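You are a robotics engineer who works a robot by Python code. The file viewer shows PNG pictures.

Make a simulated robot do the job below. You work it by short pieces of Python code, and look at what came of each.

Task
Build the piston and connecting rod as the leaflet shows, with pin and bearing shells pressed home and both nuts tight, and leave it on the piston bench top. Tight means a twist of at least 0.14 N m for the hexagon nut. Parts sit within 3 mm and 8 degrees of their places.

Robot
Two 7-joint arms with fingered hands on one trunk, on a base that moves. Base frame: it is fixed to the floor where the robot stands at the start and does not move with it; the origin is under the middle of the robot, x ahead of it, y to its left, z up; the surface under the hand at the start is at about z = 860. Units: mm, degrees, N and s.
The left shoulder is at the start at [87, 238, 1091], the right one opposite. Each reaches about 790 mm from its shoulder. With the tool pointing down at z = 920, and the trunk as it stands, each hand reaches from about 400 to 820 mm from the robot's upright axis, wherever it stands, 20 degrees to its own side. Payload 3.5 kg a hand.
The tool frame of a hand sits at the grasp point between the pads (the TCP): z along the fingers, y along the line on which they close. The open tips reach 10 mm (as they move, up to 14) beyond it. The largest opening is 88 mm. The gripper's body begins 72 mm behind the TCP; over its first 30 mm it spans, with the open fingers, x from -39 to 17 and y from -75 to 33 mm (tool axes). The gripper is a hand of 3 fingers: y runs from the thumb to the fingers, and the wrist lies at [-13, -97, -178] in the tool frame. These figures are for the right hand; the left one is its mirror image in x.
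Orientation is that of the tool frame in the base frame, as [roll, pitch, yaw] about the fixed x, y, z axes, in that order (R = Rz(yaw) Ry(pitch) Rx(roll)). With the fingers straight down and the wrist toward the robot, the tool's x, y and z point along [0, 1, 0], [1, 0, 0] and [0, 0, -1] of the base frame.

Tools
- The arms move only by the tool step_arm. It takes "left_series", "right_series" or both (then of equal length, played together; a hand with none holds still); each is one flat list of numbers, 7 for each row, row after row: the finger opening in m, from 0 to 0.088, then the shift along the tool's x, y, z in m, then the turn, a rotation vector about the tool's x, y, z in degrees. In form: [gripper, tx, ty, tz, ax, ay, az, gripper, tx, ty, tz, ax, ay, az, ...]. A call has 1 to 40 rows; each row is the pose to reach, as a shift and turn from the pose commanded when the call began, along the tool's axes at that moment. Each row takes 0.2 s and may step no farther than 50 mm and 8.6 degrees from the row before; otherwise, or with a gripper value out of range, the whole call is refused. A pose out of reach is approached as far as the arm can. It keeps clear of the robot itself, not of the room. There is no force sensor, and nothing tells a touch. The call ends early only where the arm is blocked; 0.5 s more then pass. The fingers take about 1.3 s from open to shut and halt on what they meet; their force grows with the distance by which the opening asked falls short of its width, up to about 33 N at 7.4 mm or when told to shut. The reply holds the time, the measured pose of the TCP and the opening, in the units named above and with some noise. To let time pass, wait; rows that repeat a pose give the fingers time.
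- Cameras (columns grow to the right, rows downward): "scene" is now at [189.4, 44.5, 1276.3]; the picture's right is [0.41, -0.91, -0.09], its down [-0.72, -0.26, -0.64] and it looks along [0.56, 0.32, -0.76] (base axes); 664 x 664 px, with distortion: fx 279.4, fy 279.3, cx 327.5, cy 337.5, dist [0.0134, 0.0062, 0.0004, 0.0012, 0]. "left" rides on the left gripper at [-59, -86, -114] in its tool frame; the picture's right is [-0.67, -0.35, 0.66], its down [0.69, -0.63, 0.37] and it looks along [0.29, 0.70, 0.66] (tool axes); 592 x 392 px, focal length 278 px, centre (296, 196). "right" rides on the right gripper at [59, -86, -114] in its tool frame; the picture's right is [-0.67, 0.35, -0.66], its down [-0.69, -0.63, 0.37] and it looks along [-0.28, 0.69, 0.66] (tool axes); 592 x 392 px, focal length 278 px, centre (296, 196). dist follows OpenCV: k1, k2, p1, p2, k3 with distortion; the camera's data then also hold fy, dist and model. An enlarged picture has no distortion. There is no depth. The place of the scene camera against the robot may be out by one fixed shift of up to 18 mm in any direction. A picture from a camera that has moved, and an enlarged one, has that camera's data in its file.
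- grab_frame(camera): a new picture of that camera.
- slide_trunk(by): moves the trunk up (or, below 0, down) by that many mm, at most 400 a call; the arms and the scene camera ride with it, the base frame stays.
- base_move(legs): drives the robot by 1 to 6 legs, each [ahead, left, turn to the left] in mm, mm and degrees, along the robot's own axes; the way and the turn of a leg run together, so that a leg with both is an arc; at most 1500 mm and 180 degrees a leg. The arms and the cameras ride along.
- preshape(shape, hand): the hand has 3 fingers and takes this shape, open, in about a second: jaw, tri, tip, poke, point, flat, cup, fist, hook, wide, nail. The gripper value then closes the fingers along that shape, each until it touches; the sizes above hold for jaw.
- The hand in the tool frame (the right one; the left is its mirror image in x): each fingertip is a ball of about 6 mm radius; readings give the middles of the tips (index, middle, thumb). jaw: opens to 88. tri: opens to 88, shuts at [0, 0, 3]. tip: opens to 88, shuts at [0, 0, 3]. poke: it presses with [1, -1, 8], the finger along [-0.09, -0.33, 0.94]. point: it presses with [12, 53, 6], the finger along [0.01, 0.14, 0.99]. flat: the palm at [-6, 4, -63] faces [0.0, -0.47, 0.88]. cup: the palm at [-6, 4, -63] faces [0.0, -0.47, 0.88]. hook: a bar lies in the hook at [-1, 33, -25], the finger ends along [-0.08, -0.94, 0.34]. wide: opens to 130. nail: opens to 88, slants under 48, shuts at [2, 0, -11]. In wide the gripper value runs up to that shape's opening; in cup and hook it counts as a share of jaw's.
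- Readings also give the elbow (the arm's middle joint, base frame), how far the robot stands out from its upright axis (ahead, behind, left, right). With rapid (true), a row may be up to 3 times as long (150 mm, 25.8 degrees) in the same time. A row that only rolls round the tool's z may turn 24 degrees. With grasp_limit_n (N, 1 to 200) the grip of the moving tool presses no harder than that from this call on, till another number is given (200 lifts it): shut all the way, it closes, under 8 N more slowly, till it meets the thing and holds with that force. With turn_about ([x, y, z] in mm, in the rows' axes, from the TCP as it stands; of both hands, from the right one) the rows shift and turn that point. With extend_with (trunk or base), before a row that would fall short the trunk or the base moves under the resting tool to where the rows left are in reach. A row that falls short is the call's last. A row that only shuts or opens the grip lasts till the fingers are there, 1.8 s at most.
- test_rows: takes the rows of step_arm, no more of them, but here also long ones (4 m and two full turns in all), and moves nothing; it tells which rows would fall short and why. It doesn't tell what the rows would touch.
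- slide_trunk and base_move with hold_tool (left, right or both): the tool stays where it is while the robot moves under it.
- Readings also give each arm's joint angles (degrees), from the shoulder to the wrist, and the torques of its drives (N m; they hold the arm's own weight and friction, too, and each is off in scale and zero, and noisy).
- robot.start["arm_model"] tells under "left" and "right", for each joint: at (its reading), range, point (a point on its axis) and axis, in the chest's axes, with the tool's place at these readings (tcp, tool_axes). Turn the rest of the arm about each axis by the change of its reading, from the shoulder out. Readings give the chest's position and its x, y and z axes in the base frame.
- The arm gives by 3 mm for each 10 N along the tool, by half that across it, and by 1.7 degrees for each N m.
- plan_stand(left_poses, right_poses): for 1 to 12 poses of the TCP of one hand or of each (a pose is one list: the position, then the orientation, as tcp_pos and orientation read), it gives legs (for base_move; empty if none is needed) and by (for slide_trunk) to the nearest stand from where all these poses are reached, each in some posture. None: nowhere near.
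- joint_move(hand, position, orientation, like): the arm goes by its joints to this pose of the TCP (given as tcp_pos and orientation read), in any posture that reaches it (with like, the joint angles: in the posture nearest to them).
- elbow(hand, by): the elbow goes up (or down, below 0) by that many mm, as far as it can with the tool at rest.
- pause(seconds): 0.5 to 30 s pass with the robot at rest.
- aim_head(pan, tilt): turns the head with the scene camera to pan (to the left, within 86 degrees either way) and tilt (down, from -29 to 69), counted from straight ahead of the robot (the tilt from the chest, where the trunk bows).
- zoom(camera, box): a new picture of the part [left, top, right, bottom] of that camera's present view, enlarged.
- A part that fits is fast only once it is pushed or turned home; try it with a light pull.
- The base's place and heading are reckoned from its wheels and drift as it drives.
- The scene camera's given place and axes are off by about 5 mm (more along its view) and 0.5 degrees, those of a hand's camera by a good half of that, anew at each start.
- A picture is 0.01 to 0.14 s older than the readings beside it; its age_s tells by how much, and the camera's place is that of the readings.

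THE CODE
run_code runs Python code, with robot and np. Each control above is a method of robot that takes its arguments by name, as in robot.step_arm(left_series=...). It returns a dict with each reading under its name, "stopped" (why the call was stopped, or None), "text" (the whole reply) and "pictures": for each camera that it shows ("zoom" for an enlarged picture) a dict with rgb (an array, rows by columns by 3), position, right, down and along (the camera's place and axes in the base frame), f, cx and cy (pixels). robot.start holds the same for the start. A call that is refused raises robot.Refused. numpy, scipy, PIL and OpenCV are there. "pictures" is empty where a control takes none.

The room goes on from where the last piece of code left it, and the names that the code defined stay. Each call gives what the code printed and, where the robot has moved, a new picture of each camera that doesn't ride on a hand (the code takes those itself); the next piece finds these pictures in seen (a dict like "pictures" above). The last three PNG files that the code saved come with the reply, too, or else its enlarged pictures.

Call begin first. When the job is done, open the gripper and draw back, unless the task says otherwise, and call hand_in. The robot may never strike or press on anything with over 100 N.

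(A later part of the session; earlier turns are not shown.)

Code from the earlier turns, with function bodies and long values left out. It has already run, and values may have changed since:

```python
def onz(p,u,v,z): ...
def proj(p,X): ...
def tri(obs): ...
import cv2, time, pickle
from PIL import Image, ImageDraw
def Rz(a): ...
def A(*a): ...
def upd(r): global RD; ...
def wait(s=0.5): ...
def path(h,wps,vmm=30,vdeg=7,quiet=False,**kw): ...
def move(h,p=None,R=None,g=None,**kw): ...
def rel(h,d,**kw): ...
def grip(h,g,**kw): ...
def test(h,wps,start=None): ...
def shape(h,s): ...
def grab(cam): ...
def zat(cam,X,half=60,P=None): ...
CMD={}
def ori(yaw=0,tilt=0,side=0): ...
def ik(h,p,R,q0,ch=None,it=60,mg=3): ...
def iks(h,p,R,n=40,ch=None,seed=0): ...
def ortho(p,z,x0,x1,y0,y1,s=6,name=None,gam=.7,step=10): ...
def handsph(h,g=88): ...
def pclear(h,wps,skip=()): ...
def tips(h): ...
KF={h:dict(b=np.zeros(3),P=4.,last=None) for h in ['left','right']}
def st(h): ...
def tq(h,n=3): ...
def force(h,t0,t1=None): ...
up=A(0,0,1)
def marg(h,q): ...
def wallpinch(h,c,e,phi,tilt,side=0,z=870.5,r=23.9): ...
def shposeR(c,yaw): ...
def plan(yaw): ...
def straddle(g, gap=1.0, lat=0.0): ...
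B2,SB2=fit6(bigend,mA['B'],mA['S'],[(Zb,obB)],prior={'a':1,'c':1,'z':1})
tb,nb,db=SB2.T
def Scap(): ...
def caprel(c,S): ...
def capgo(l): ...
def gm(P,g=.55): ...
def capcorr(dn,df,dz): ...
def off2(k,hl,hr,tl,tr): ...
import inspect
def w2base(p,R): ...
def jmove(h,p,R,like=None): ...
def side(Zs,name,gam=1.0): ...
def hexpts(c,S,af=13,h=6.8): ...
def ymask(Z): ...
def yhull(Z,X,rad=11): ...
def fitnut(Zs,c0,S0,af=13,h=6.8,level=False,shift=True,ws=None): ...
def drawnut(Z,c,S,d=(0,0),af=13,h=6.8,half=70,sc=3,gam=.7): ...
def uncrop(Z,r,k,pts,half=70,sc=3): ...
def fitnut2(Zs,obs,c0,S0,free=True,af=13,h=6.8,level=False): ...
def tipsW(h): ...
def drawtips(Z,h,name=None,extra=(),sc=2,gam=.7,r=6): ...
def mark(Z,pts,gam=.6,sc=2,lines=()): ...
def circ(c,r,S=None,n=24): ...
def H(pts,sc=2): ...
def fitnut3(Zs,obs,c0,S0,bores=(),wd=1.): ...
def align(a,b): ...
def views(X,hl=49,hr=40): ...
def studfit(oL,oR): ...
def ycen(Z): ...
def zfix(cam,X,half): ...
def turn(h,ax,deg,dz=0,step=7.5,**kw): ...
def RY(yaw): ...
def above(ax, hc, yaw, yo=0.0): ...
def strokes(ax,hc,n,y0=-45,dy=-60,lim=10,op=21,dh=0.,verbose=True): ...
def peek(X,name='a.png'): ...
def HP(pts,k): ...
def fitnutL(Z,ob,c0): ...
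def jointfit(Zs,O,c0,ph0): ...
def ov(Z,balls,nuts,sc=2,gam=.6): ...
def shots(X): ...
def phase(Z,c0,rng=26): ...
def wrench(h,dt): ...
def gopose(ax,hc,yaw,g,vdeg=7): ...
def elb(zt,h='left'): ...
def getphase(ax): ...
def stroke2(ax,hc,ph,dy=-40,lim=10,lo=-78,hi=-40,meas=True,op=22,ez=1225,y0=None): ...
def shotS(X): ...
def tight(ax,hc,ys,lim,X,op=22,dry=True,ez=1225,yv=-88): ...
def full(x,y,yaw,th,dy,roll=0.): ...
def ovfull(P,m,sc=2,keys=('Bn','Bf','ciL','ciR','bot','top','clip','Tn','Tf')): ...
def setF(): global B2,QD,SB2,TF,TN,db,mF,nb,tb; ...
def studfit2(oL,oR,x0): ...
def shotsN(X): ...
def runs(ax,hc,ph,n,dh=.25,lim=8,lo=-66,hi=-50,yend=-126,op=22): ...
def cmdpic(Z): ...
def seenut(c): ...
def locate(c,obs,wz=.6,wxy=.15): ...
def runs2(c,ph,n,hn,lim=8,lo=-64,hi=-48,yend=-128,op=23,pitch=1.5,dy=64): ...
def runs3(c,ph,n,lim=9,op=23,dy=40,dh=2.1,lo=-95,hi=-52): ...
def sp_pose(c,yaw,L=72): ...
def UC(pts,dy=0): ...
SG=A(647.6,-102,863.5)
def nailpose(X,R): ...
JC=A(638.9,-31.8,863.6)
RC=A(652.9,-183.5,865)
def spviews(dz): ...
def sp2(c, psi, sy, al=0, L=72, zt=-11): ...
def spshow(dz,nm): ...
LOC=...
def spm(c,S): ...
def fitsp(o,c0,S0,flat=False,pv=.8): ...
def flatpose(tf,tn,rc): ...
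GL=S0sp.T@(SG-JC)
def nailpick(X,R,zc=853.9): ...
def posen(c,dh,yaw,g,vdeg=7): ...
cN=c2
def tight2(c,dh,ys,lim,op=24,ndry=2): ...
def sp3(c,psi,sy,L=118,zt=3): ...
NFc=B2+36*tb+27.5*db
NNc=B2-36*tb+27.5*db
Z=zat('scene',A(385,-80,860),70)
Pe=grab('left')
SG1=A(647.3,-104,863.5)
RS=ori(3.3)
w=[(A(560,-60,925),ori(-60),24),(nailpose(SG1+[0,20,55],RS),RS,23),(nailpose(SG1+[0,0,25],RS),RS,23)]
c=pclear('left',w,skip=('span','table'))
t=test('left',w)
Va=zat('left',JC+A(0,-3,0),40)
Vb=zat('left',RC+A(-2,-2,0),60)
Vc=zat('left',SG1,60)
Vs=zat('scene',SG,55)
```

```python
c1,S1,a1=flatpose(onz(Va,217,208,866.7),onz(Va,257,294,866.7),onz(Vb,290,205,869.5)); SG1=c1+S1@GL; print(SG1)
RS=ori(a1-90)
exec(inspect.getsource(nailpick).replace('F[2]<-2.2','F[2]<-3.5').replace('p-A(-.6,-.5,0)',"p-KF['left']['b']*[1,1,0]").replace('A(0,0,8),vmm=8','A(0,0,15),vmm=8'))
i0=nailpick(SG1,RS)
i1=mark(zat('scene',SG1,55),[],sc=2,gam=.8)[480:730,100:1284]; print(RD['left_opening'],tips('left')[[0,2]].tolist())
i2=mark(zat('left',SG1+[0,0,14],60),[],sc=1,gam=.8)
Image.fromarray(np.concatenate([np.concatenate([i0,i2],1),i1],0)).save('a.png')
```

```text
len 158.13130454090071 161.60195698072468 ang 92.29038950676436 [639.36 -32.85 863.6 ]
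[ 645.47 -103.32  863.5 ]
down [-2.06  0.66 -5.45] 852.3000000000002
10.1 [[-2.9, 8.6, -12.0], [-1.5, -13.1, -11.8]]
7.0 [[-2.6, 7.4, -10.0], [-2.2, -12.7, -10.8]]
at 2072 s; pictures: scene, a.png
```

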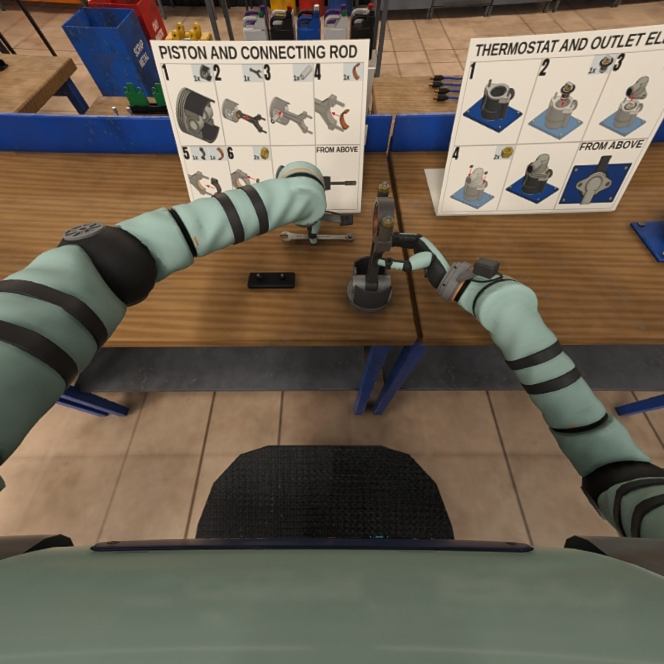

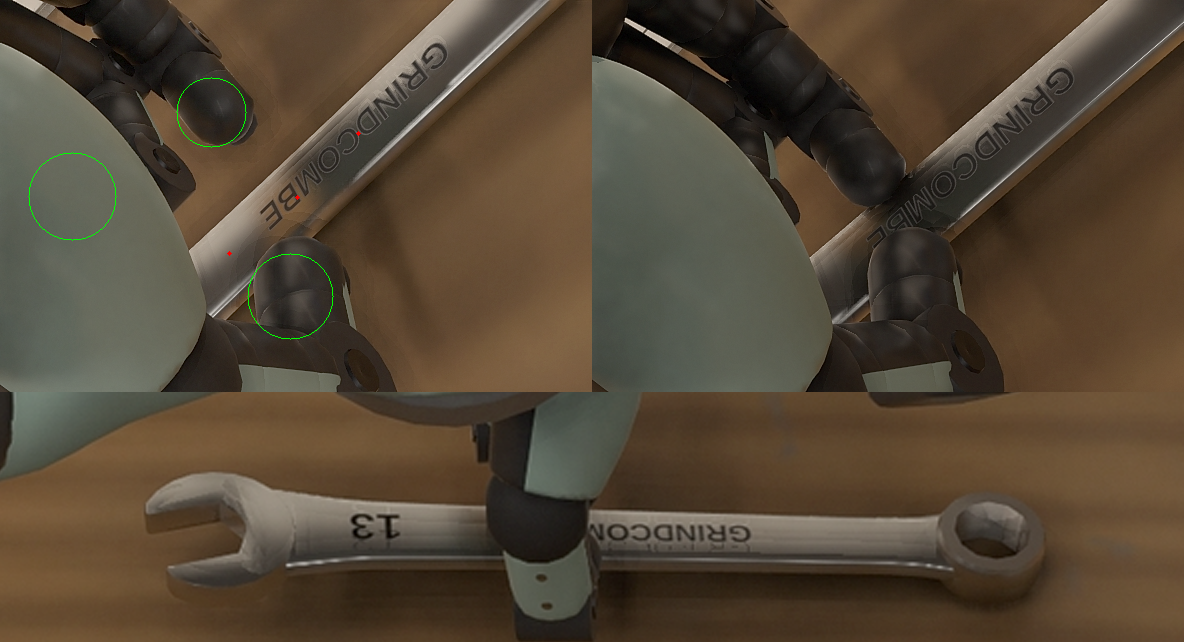

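```python
zc=CMD['left'][0][2]
def gp(x,y,yaw,z=None):
    R=ori(yaw); p=nailpose(A(x,y,0),R); p[2]=zc if z is None else z; return (p,R,None)
w=[gp(630,-106,-30),gp(600,-110,-60),gp(545,-112,-90),gp(410,-105,-90)]
c=pclear('left',[(p,R,23) for p,R,g in w],skip=('span','table')); t=test('left',w); print(c,t); assert c[0]>0 and t.startswith('every')
path('left',w,vmm=10,vdeg=4,quiet=True); wait(.5); st('left'); print(RD['left_opening'],tips('left')[[0,2]].tolist())
Vs=zat('scene',A(410,-105,875),75); Image.fromarray(mark(Vs,[],sc=1)).save('a.png'); P=grab('left'); Image.fromarray(mark(P,[],sc=2,gam=.8)).save('b.png')
```

```text
(10.4, 'piston') every row is in reach
left fingertips at the last pose, as now bent (base frame): [[404.0, 192.0, 878.0], [412.0, 204.0, 916.0], [401.0, 213.0, 879.0]]
left p [ 411.44 -104.64  866.87] z [-0.01 -0.   -1.  ] y [-0. -1.  0.] open 7.0 err [-0.94  0.89 -0.  ] filt [-0.56  0.36 -0.43] [-0.   0.4 -0. ] q [60, 44, -63, 106, 98, -65, -6]
7.0 [[-2.4, 7.9, -11.1], [-2.2, -12.7, -10.8]]
at 2081 s; pictures: scene, a.png, b.png
```

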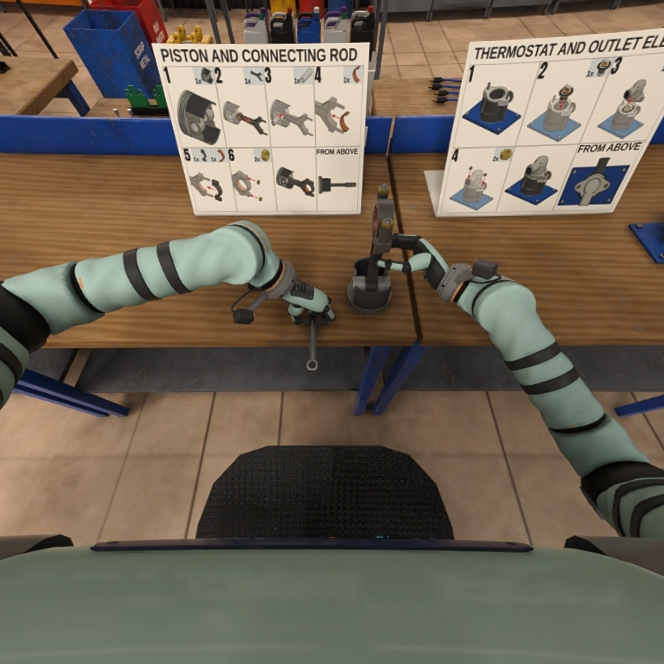

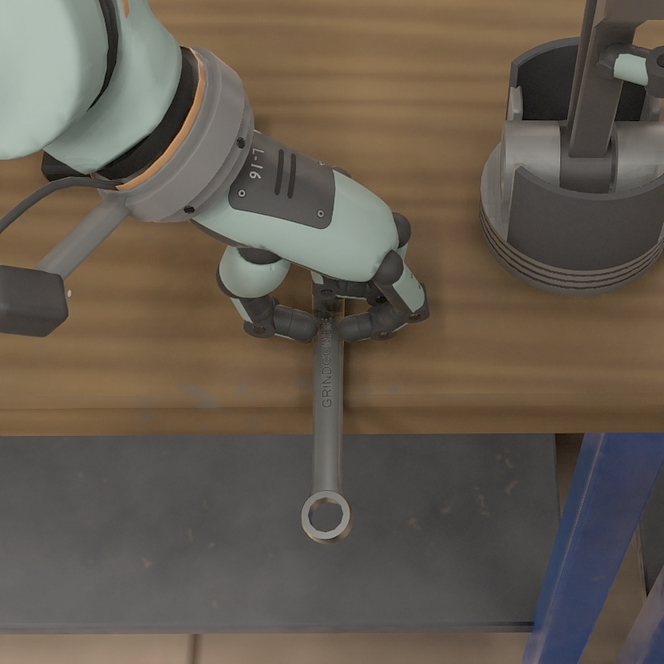

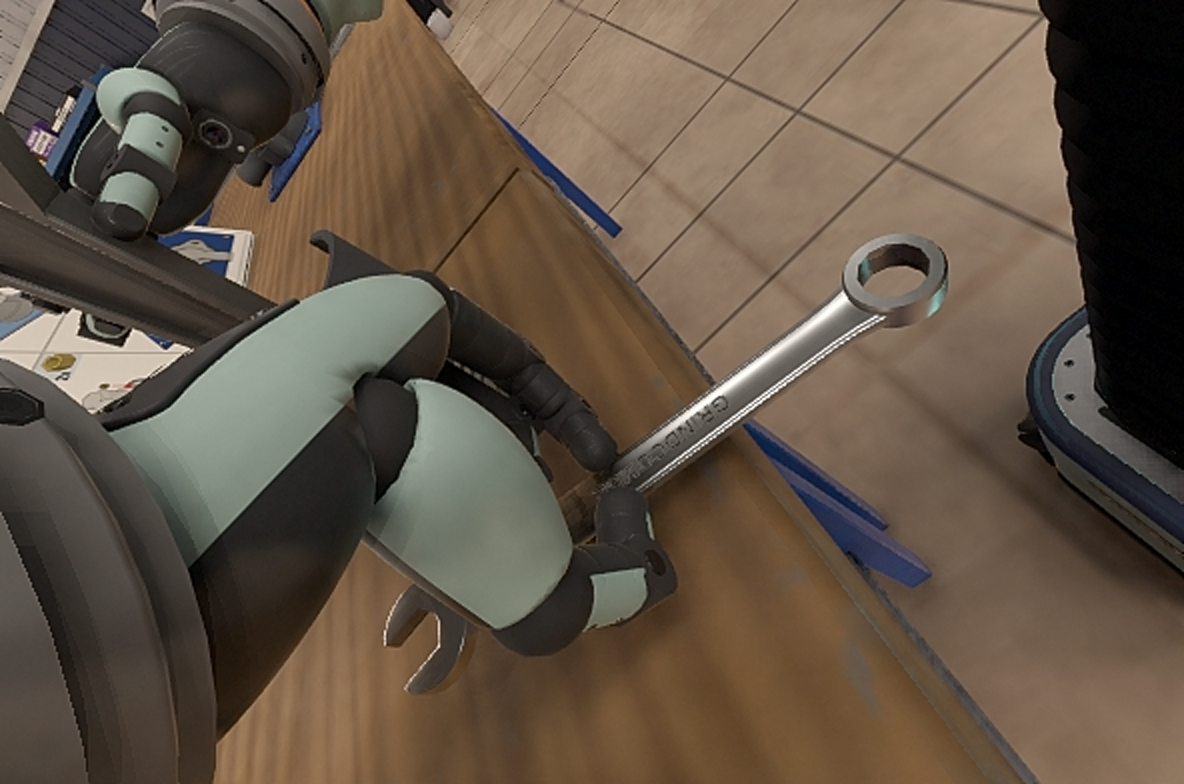

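```python
rel('left',A(0,0,-11),vmm=3,quiet=True); t0=tq('left',2)
for i in range(5):
    rel('left',A(0,0,-.8),vmm=2,quiet=True); F=force('left',t0,tq('left',1))
    if F[2]<-1.8: break
print(F,CMD['left'][0])
move('left',None,None,g=23,quiet=True); wait(.5); rel('left',A(0,0,25),vmm=5,quiet=True); wait(.5)
Pa=grab('left'); Image.fromarray(mark(Pa,[],sc=2,gam=.8)).save('b.png')
w=[(CMD['left'][0]+A(0,60,50),ori(-90),23)]; path('left',w,vmm=15,quiet=True); wait(.5)
Vs=zat('scene',A(410,-105,865),65); Image.fromarray(mark(Vs,[],sc=1)).save('a.png'); Pb=grab('left'); Image.fromarray(mark(Pb,[],sc=2,gam=.8)).save('c.png')
```

```text
[ 0.13 -1.15 -3.88] [ 412.  -105.   854.7]
at 2092 s; pictures: scene, b.png, a.png, c.png
```

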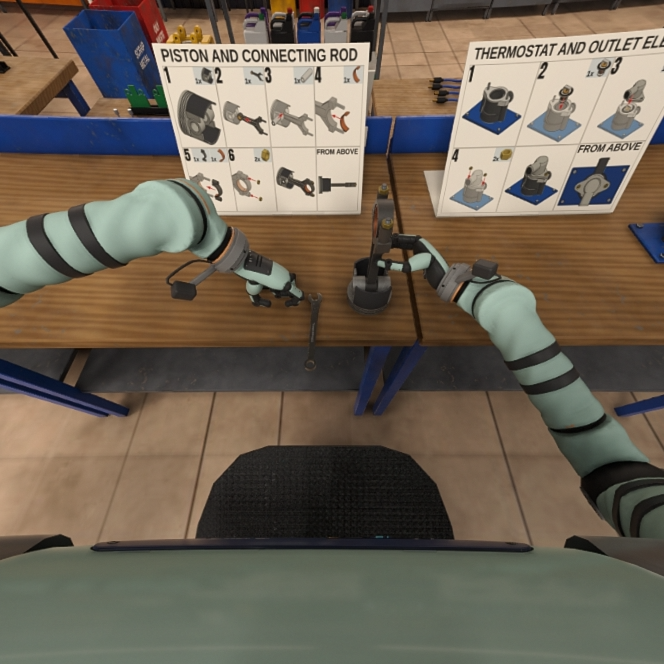

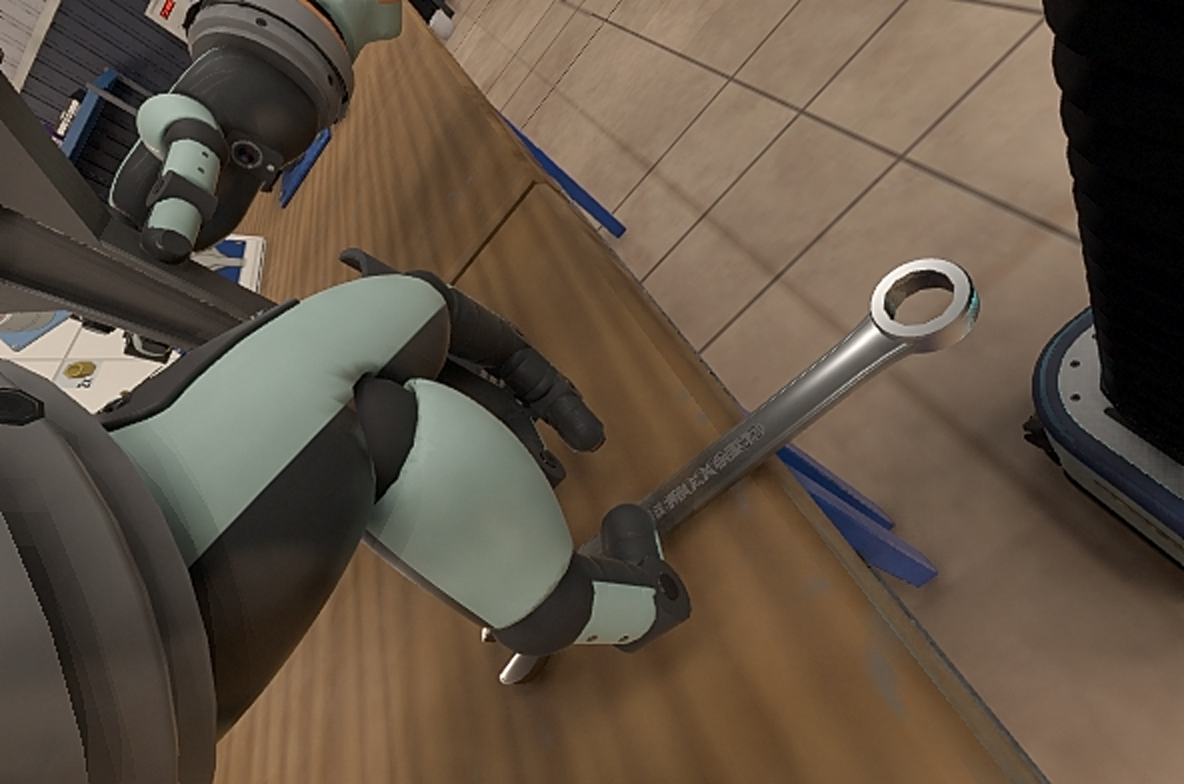

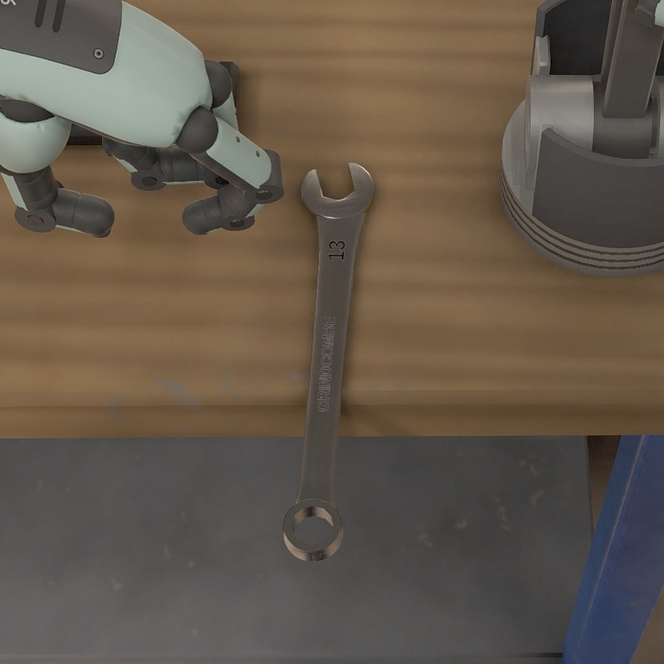

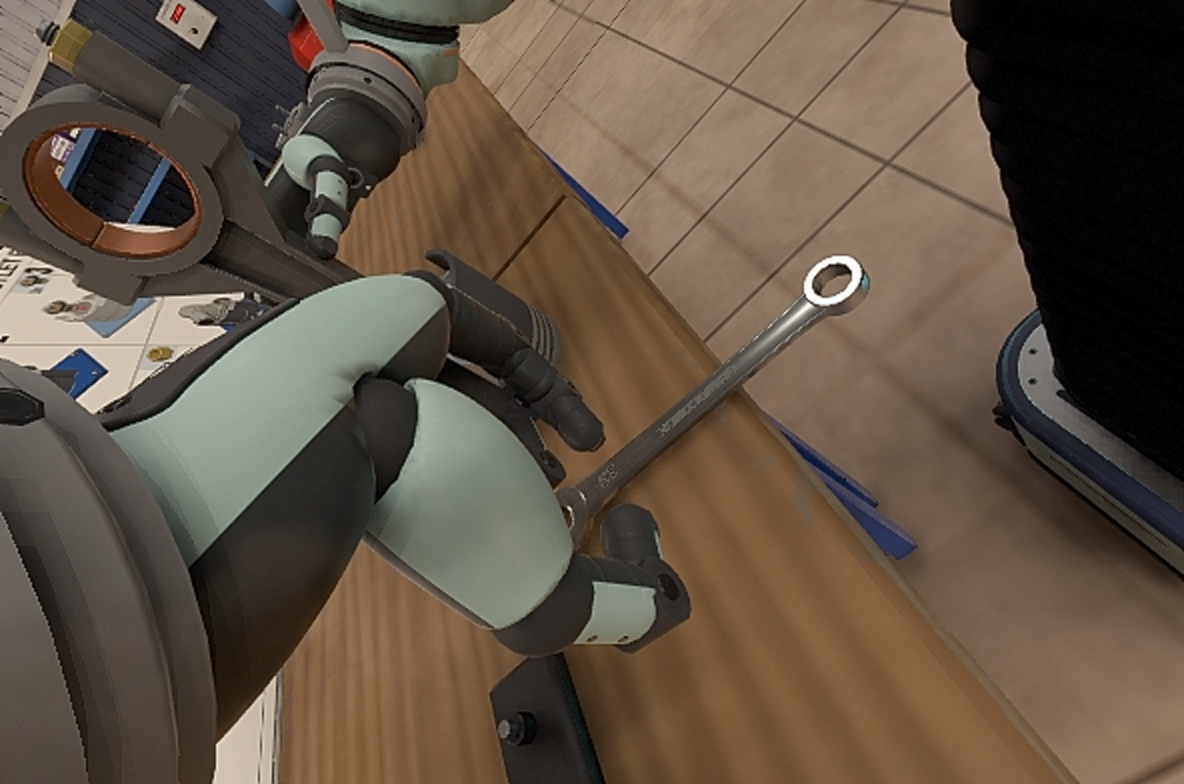

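```python
rc,e=tri([(Pa,*H((919,297))),(Pb,*H((832,281))),(Vs,313,524)]); print(rc,e)
c1,S1,a1=flatpose(onz(Vs,350,163,866),onz(Vs,315,170,866),onz(Vs,313,524,rc[2]))
print(onz(Pa,*H((919,297)),867.5),onz(Pb,*H((832,281)),867.5),onz(Vs,313,524,867.5))
path('left',[(A(420,90,1030),ori(-90),23)],vmm=25,quiet=True); shape('left','tri'); grip('left',28)
p,RE=sp3(A(472,-100,863),180+a1,-1); print(RE)
tgt=A(380,70,1010); q,ok=ik('left',tgt,RE,A(40,55,-50,110,-100,70,-70)); print(q,ok)
for pp in (A(356,-60,870),A(356,-104,863),A(320,-205,1076)):
    print(ik('left',pp,RE,q))
```

```text
[329.12 -98.16 866.25] [np.float64(1.3), np.float64(0.85), np.float64(1.07)]
len 159.84157461229643 161.60195698072468 ang -3.209156341836994 [ 481.3  -105.07  863.6 ]
[329.48 -95.89 867.5 ] [328.61 -97.88 867.5 ] [329.43 -98.97 867.5 ]
left p [ 421.37   91.32 1029.86] z [ 0. -0. -1.] y [-0. -1.  0.] open 28.9 err [ 1.54  1.51 -0.2 ] filt [ 1.37  1.32 -0.14] [-0.1 -0.  -0. ] q [62, 80, -46, 112, 142, -81, -24]
[[-1.    0.   -0.06]
 [ 0.06  0.   -1.  ]
 [ 0.   -1.   -0.  ]]
[ 25.59  80.71 -25.22 116.88 -71.83  71.79 -89.28] True
(array([ 30.96,  57.22, -50.49, 115.55, -97.81,  52.13, -70.12]), True)
(array([  35.39,   51.09,  -55.85,  114.19, -104.81,   49.42,  -61.21]), True)
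(array([  67.69,   44.86,  -53.64,  132.6 , -117.4 ,   61.58,  -12.66]), True)
at 2097 s; pictures: scene
```

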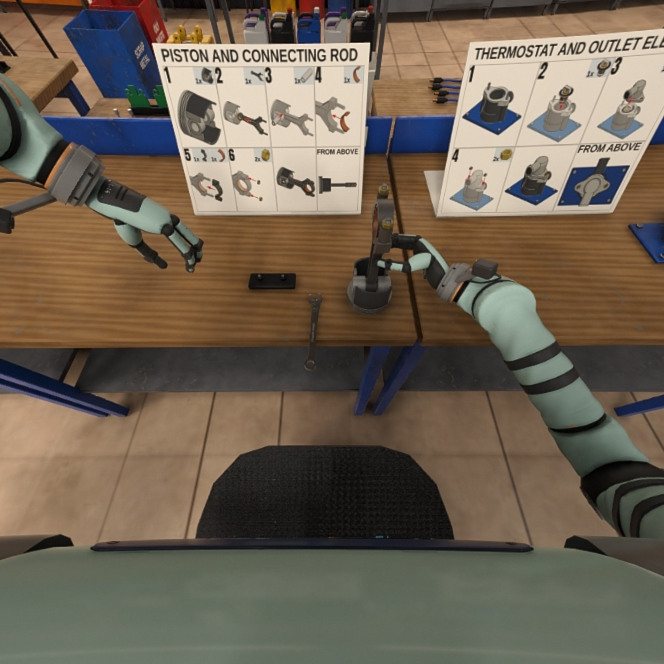

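```python
r=jmove('left',tgt,RE,like=q); print(RD['left_elbow'])
LG=124.   # grip to jaw centre
rcW=A(329.1,-97.6,867.0); Ssp=Rz(a1); JCe=rcW-Ssp@LOC['rc']; JCe[2]=863; 
GE=JCe+Ssp@A(-LG,-2.6,0); GE[2]=861.6; print(JCe,GE)
w=[(A(350,20,900),RE,28),(GE-RE@A(0,0,3+45),RE,28)]
c=pclear('left',w,skip=('span','table')); t=test('left',w); print(c,t)
```

```text
left p [ 380.17   70.31 1010.62] z [-0.05 -1.    0.  ] y [-0. -0. -1.] open 28.4 err [-0.11  0.07  0.8 ] filt [0.17 0.31 0.62] [-0.1   0.01  0.11] q [25, 82, -25, 118, -71, 71, -89]
[41.8, 651.8, 1126.2]
[ 481.32 -103.81  863.  ] [357.37 -99.46 861.6 ]
(78.6, 'holder') every row is in reach
left fingertips at the last pose, as now bent (base frame): [[352.0, 242.0, 842.0], [338.0, 240.0, 842.0], [345.0, 242.0, 882.0]]
at 2101 s; pictures: scene
```

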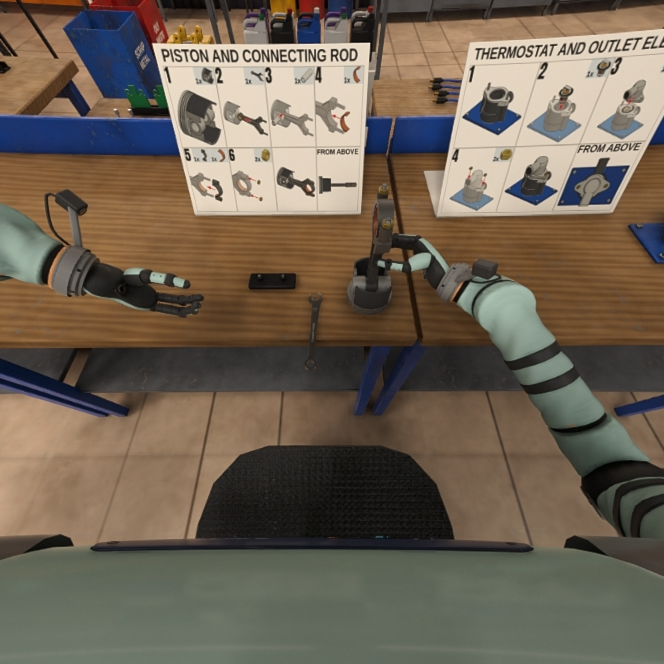

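```python
LG=126.; GE=JCe+Ssp@A(-LG,-2.6,0); GE[2]=861.6
RE2=Rz(9)@RE; print(RE2[:,2],GE)
w=[(A(335,30,920),RE2,28),(GE-RE2@A(0,0,3+70)+[0,0,20],RE2,28),(GE-RE2@A(0,0,3+35),RE2,28)]
t=test('left',w+[(GE-RE2@A(0,0,3),RE2,28)]); print(t); assert t.startswith('every')
S_=handsph('left',28); Xs=GE-RE2@A(0,0,3)+S_[:,:3]@RE2.T
print(np.round([np.hypot(max(382-x[0],0),max(x[2]-860,0))-r for x,r in zip(Xs,S_[:,3])]))
path('left',w[:2],vmm=20,quiet=True); path('left',w[2:],vmm=8,quiet=True); wait(.6); st('left')
Z=zat('left',GE,75); drawtips(Z,'left','a.png',[GE[None],np.array([JCe+Ssp@v for v in (LOC['rc'],A(-100,-2.9,1))])],gam=.8)
Vs=zat('scene',GE,55); Image.fromarray(ov(Vs,tipsW('left'),[GE],sc=1,gam=.8)).save('b.png')
Zr=zat('right',GE,40); Image.fromarray(ov(Zr,tipsW('left'),[GE],sc=2,gam=.8)).save('c.png')
```

```text
[ 0.1  -0.99  0.  ] [355.37 -99.35 861.6 ]
every row is in reach
left fingertips at the last pose, as now bent (base frame): [[355.0, 198.0, 842.0], [342.0, 194.0, 842.0], [348.0, 197.0, 882.0]]
[14. 28. 26. 13. 28. 26. 12. 31. 30. 14. 33. 37. 61. 47. 42. 22. 38. 16. 66. 50. 34. 19. 70. 60.]
left p [351.53 -61.7  862.16] z [ 0.1  -0.99 -0.01] y [-0.    0.01 -1.  ] open 28.4 err [ 0.2  -0.16  0.2 ] filt [-0.   -0.15  0.56] [0.29 0.13 0.01] q [25, 57, -49, 121, -111, 46, -53]
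at 2106 s; pictures: scene, a.png, b.png, c.png
```

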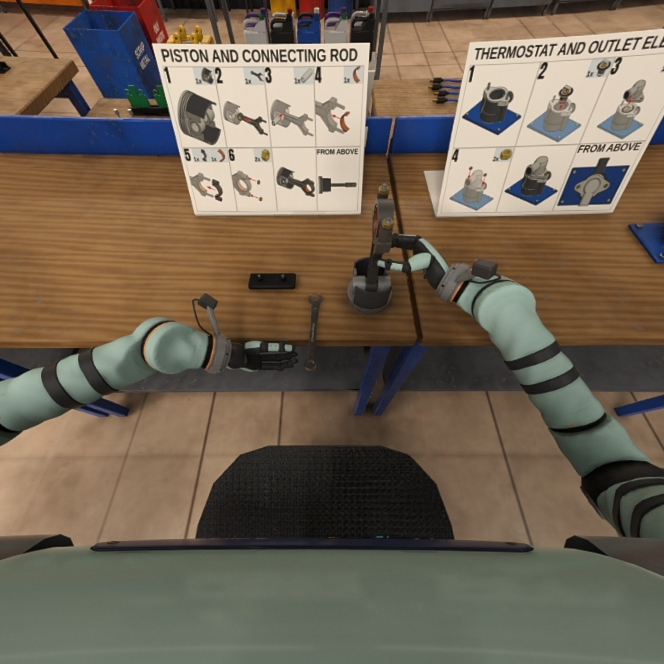

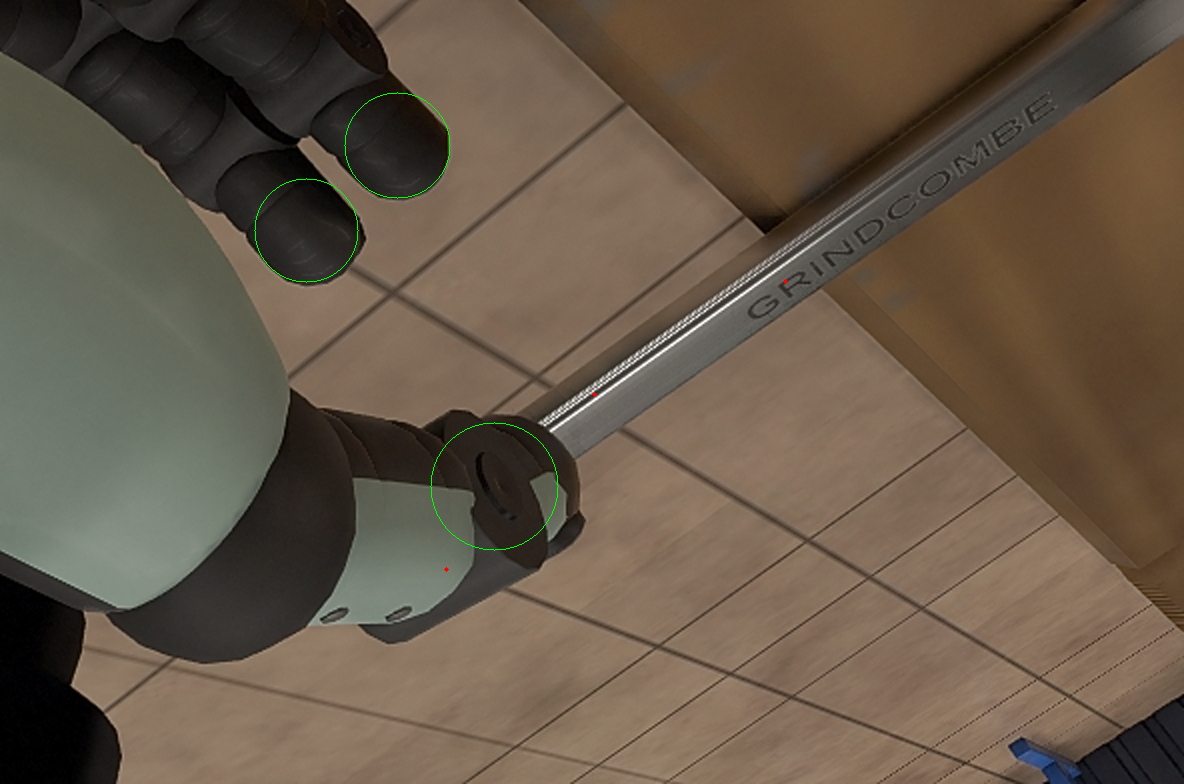

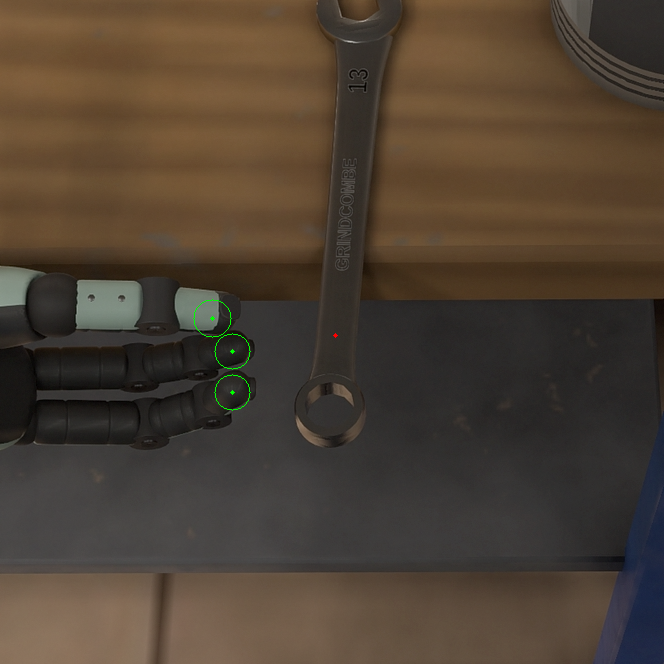

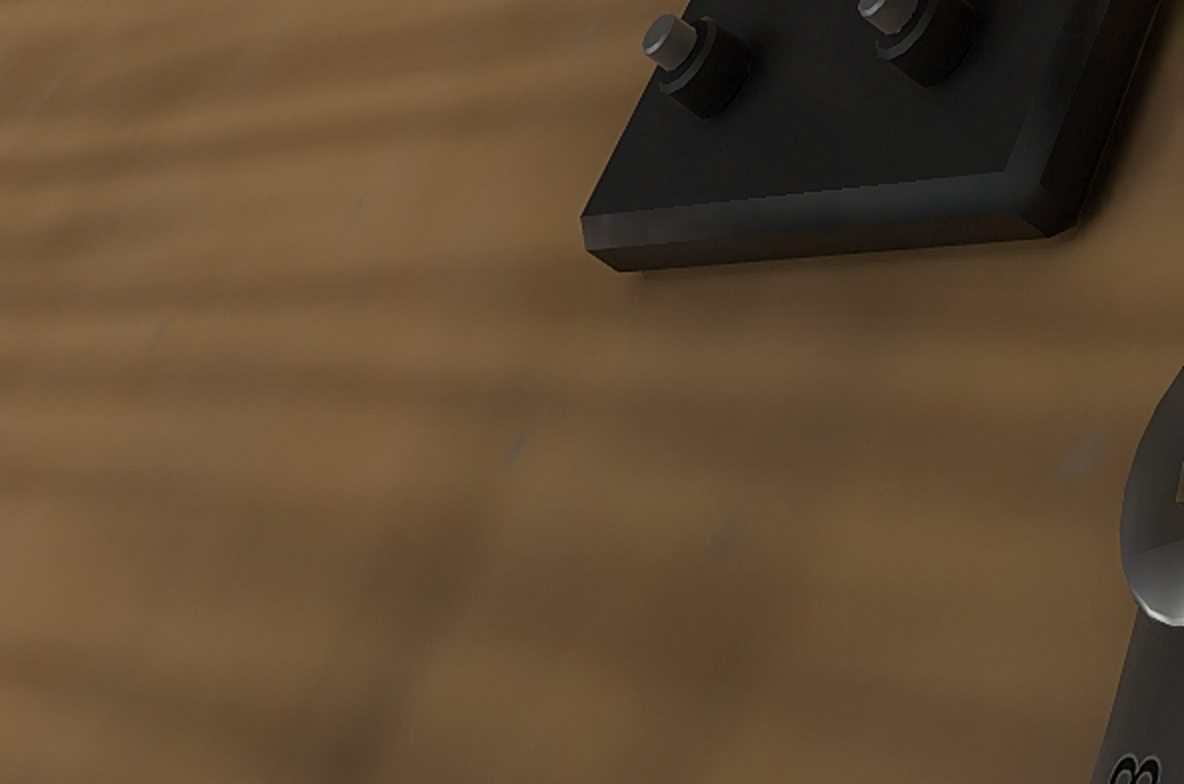

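```python
move('left',GE-RE2@A(0,0,3.5)-KF['left']['b'],RE2,vmm=5,quiet=True); wait(.5); move('left',None,None,g=13,quiet=True); wait(.6); st('left'); print(tips('left').tolist())
def two(X):
    Z=zat('left',X,60); Vs=zat('scene',X,55)
    return np.concatenate([drawtips(Z,'left',None,[X[None]],sc=1,gam=.8),mark(Vs,[X],sc=2,gam=.8)[468:860,368:960]],1)
Image.fromarray(two(GE)).save('a.png')
```

```text
left p [354.9  -96.03 861.87] z [ 0.1  -1.   -0.01] y [-0.    0.01 -1.  ] open 13.1 err [-0.23 -0.31  1.16] filt [-0.12 -0.31  0.83] [ 0.29  0.13 -0.09] q [28, 51, -51, 120, -119, 48, -46]
[[-7.0, 12.8, 4.1], [7.0, 12.9, 3.1], [0.0, -13.6, 2.2]]
at 2110 s; pictures: scene, a.png
```

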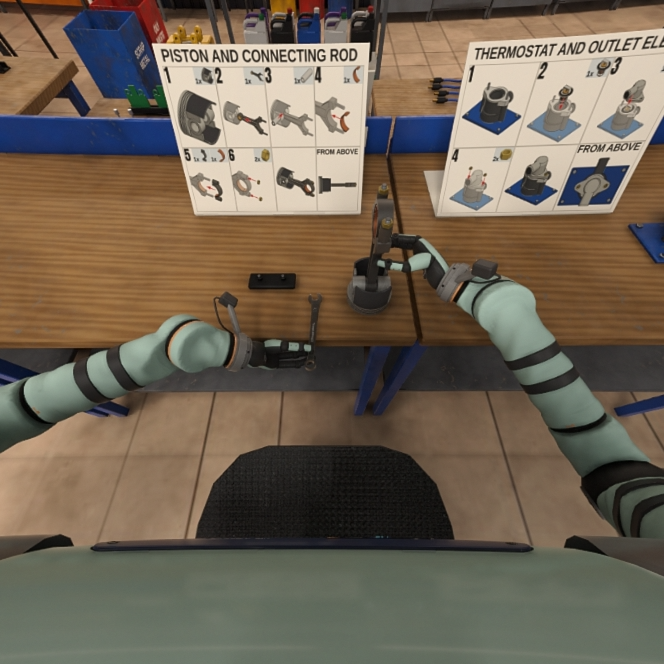

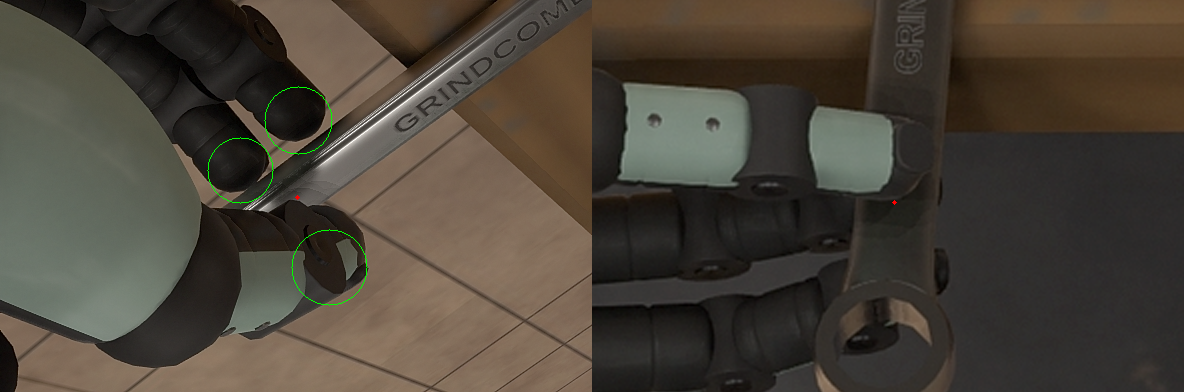

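```python
move('left',None,None,g=0,quiet=True,grasp_limit_n=14); wait(.8); print(RD['left_opening'],tips('left').tolist()); i1=two(GE)
rel('left',A(0,0,10),vmm=3,quiet=True); wait(.5); i2=two(GE+[0,0,10])
Ja=mark(zat('left',JCe+[0,0,10],45),[],sc=1,gam=.8); wait(10); Jb=mark(zat('left',JCe+[0,0,10],45),[JCe+[0,0,10]+np.array([Ssp@LOC[k] for k in ('cf','cn','tf','tn')])],sc=1,gam=.8); print(RD['left_opening'],tips('left').tolist())
Image.fromarray(np.concatenate([i1,i2,np.concatenate([Ja,Jb],1)],0)).save('a.png')
```

```text
0.9 [[-8.1, 4.3, 3.4], [6.8, 5.8, 2.6], [-1.1, -7.5, 1.8]]
0.3 [[-8.6, 4.3, 3.6], [8.0, 4.7, 3.0], [-0.7, -7.1, 1.7]]
at 2124 s; pictures: scene, a.png
```

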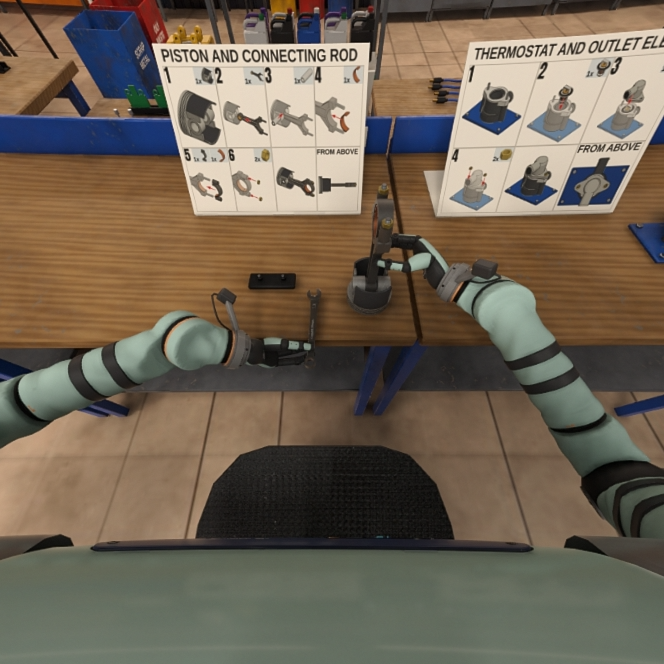

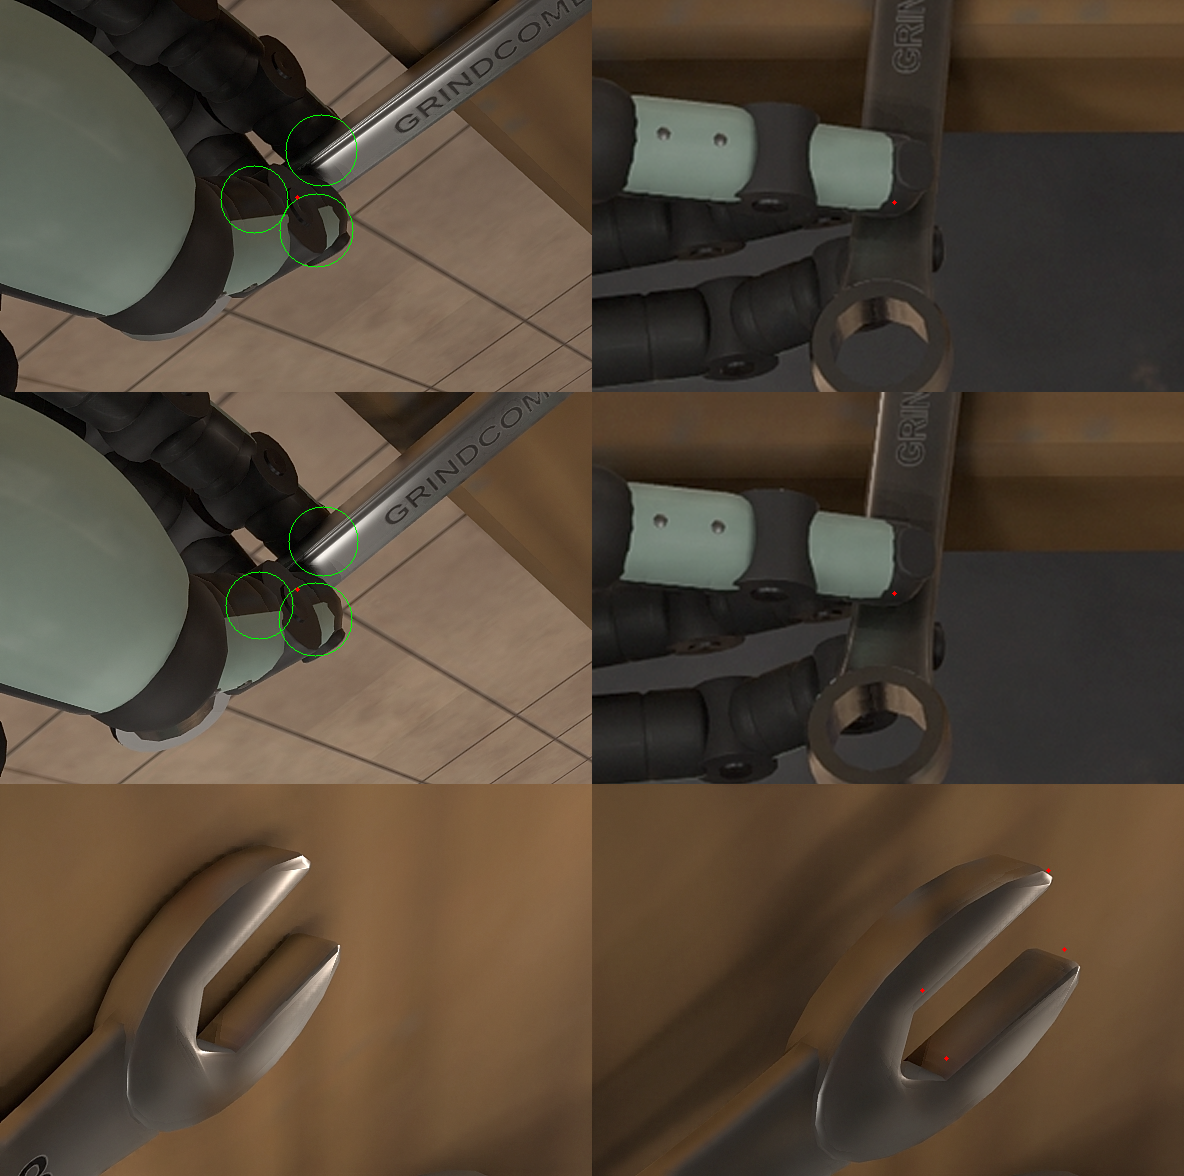

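```python
ims=[]
for k in range(3):
    wait(4); Vj=zat('left',JCe+[0,0,10],45); ims.append(mark(Vj,[],sc=1,gam=.8)); print(RD['left_opening'],tips('left').tolist())
Vs=zat('scene',A(410,-103,873),58)
Image.fromarray(np.concatenate(ims,1)).save('a.png'); Image.fromarray(mark(Vj,[],sc=2,gam=.8)).save('b.png'); Image.fromarray(mark(Vs,[],sc=2,gam=.7)[:,400:928]).save('c.png')
```

```text
0.3 [[-7.1, 3.7, 3.2], [6.7, 5.5, 2.8], [-0.7, -7.1, 1.7]]
0.3 [[-6.6, 3.3, 2.8], [7.6, 5.3, 2.2], [-1.1, -8.6, 1.8]]
0.3 [[-6.6, 3.3, 2.8], [7.6, 5.3, 2.2], [0.0, -7.3, 1.8]]
at 2136 s; pictures: scene, a.png, b.png, c.png
```

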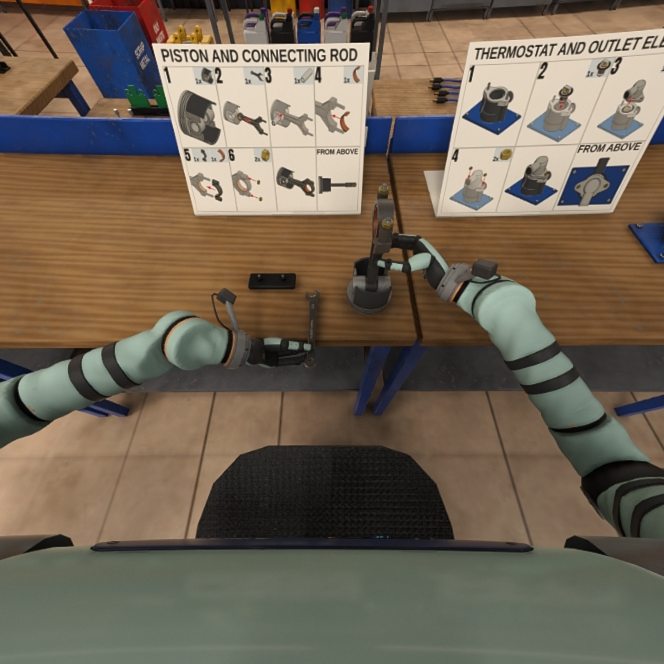

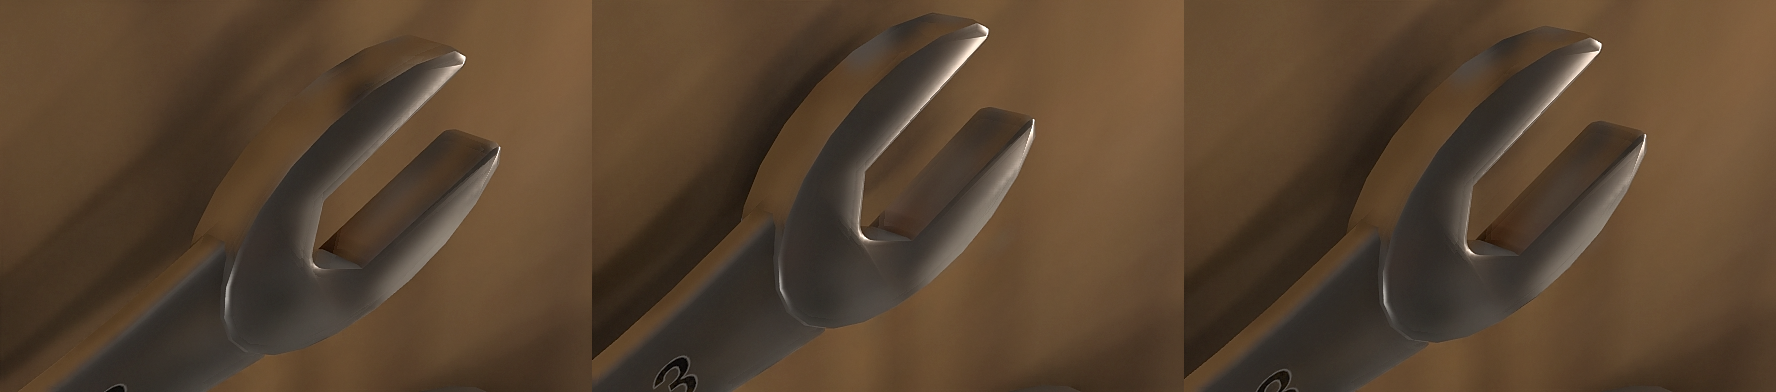

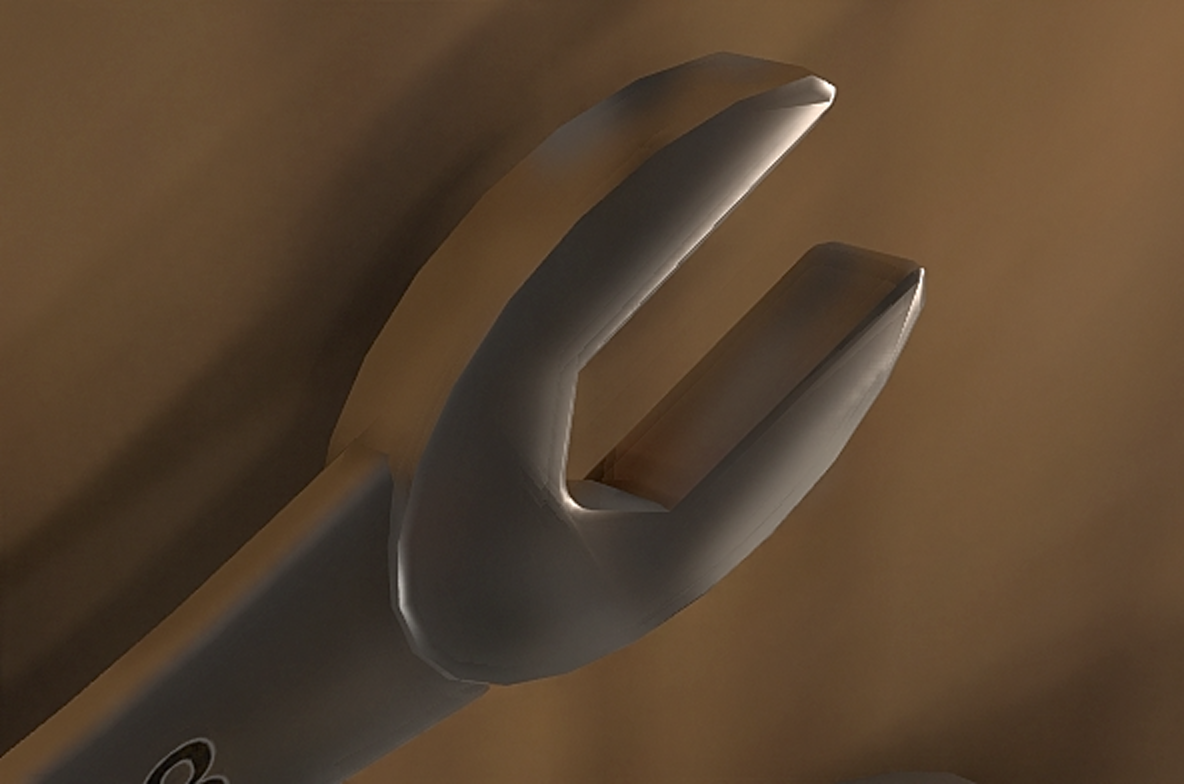

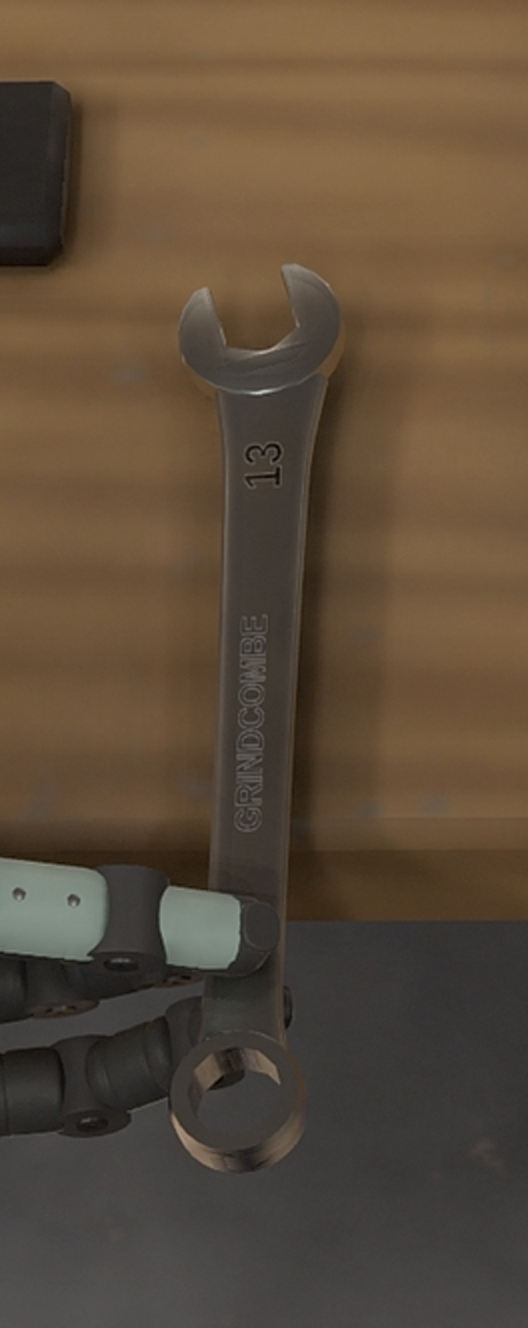

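```python
def gray(Z): 
    g=np.asarray(Z['rgb']).astype(np.float32); return cv2.GaussianBlur(g[...,2]/(g[...,0]+5),(0,0),1.5)
ref=gray(Vj); T_=ref[20:345,170:470]
def track(Z):
    g=cv2.copyMakeBorder(gray(Z),100,100,100,100,cv2.BORDER_REPLICATE); r=cv2.matchTemplate(g,T_,cv2.TM_CCOEFF_NORMED); _,m,_,l=cv2.minMaxLoc(r); return l[0]-270,l[1]-120,round(m,2)
bx=proj(grab('left'),JCe+[0,0,10])[0]; print(Vj['f'],Vj['cx'],Vj['cy'])
for k in range(14):
    wait(.5); Z=zat('left',JCe+[0,0,10],45); print(RD['t'],track(Z),Z['cx'],Z['cy'],RD['left_opening'],tips('left')[:,1].tolist())
```

```text
1211.4 -697.7 677.7
2136.5 (0, 0, 1.0) -697.7 677.7 0.3 [3.3, 5.3, -7.3]
2137.0 (0, 0, 1.0) -697.7 677.7 0.3 [3.3, 5.3, -7.3]
2137.5 (0, 0, 1.0) -697.7 677.7 0.3 [3.3, 5.3, -7.3]
2138.0 (0, 0, 1.0) -697.7 677.7 0.3 [3.3, 5.3, -7.3]
2138.5 (0, 0, 1.0) -697.7 677.7 0.3 [3.3, 5.3, -7.3]
2139.0 (0, 0, 1.0) -697.7 677.7 0.3 [3.3, 5.3, -7.3]
2139.5 (0, 0, 1.0) -697.7 677.7 0.3 [3.3, 5.3, -7.3]
2140.1 (0, 0, 1.0) -697.7 677.7 0.3 [3.3, 5.3, -7.3]
2140.6 (0, 0, 1.0) -697.7 677.7 0.3 [3.3, 5.3, -7.3]
2141.1 (14, 22, 0.95) -697.7 677.7 0.8 [3.3, 5.4, -7.3]
2141.6 (14, 24, 0.94) -697.7 677.7 0.8 [3.3, 5.4, -7.3]
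2142.1 (14, 24, 0.94) -697.7 677.7 0.8 [3.3, 5.4, -7.3]
2142.6 (14, 24, 0.94) -697.7 677.7 0.8 [3.3, 5.4, -7.3]
2143.1 (30, 10, 0.95) -697.7 676.8 0.7 [3.3, 5.4, -7.3]
at 2143 s; pictures: scene, 4022_zoom.png, 4025_zoom.png, 4028_zoom.png
```

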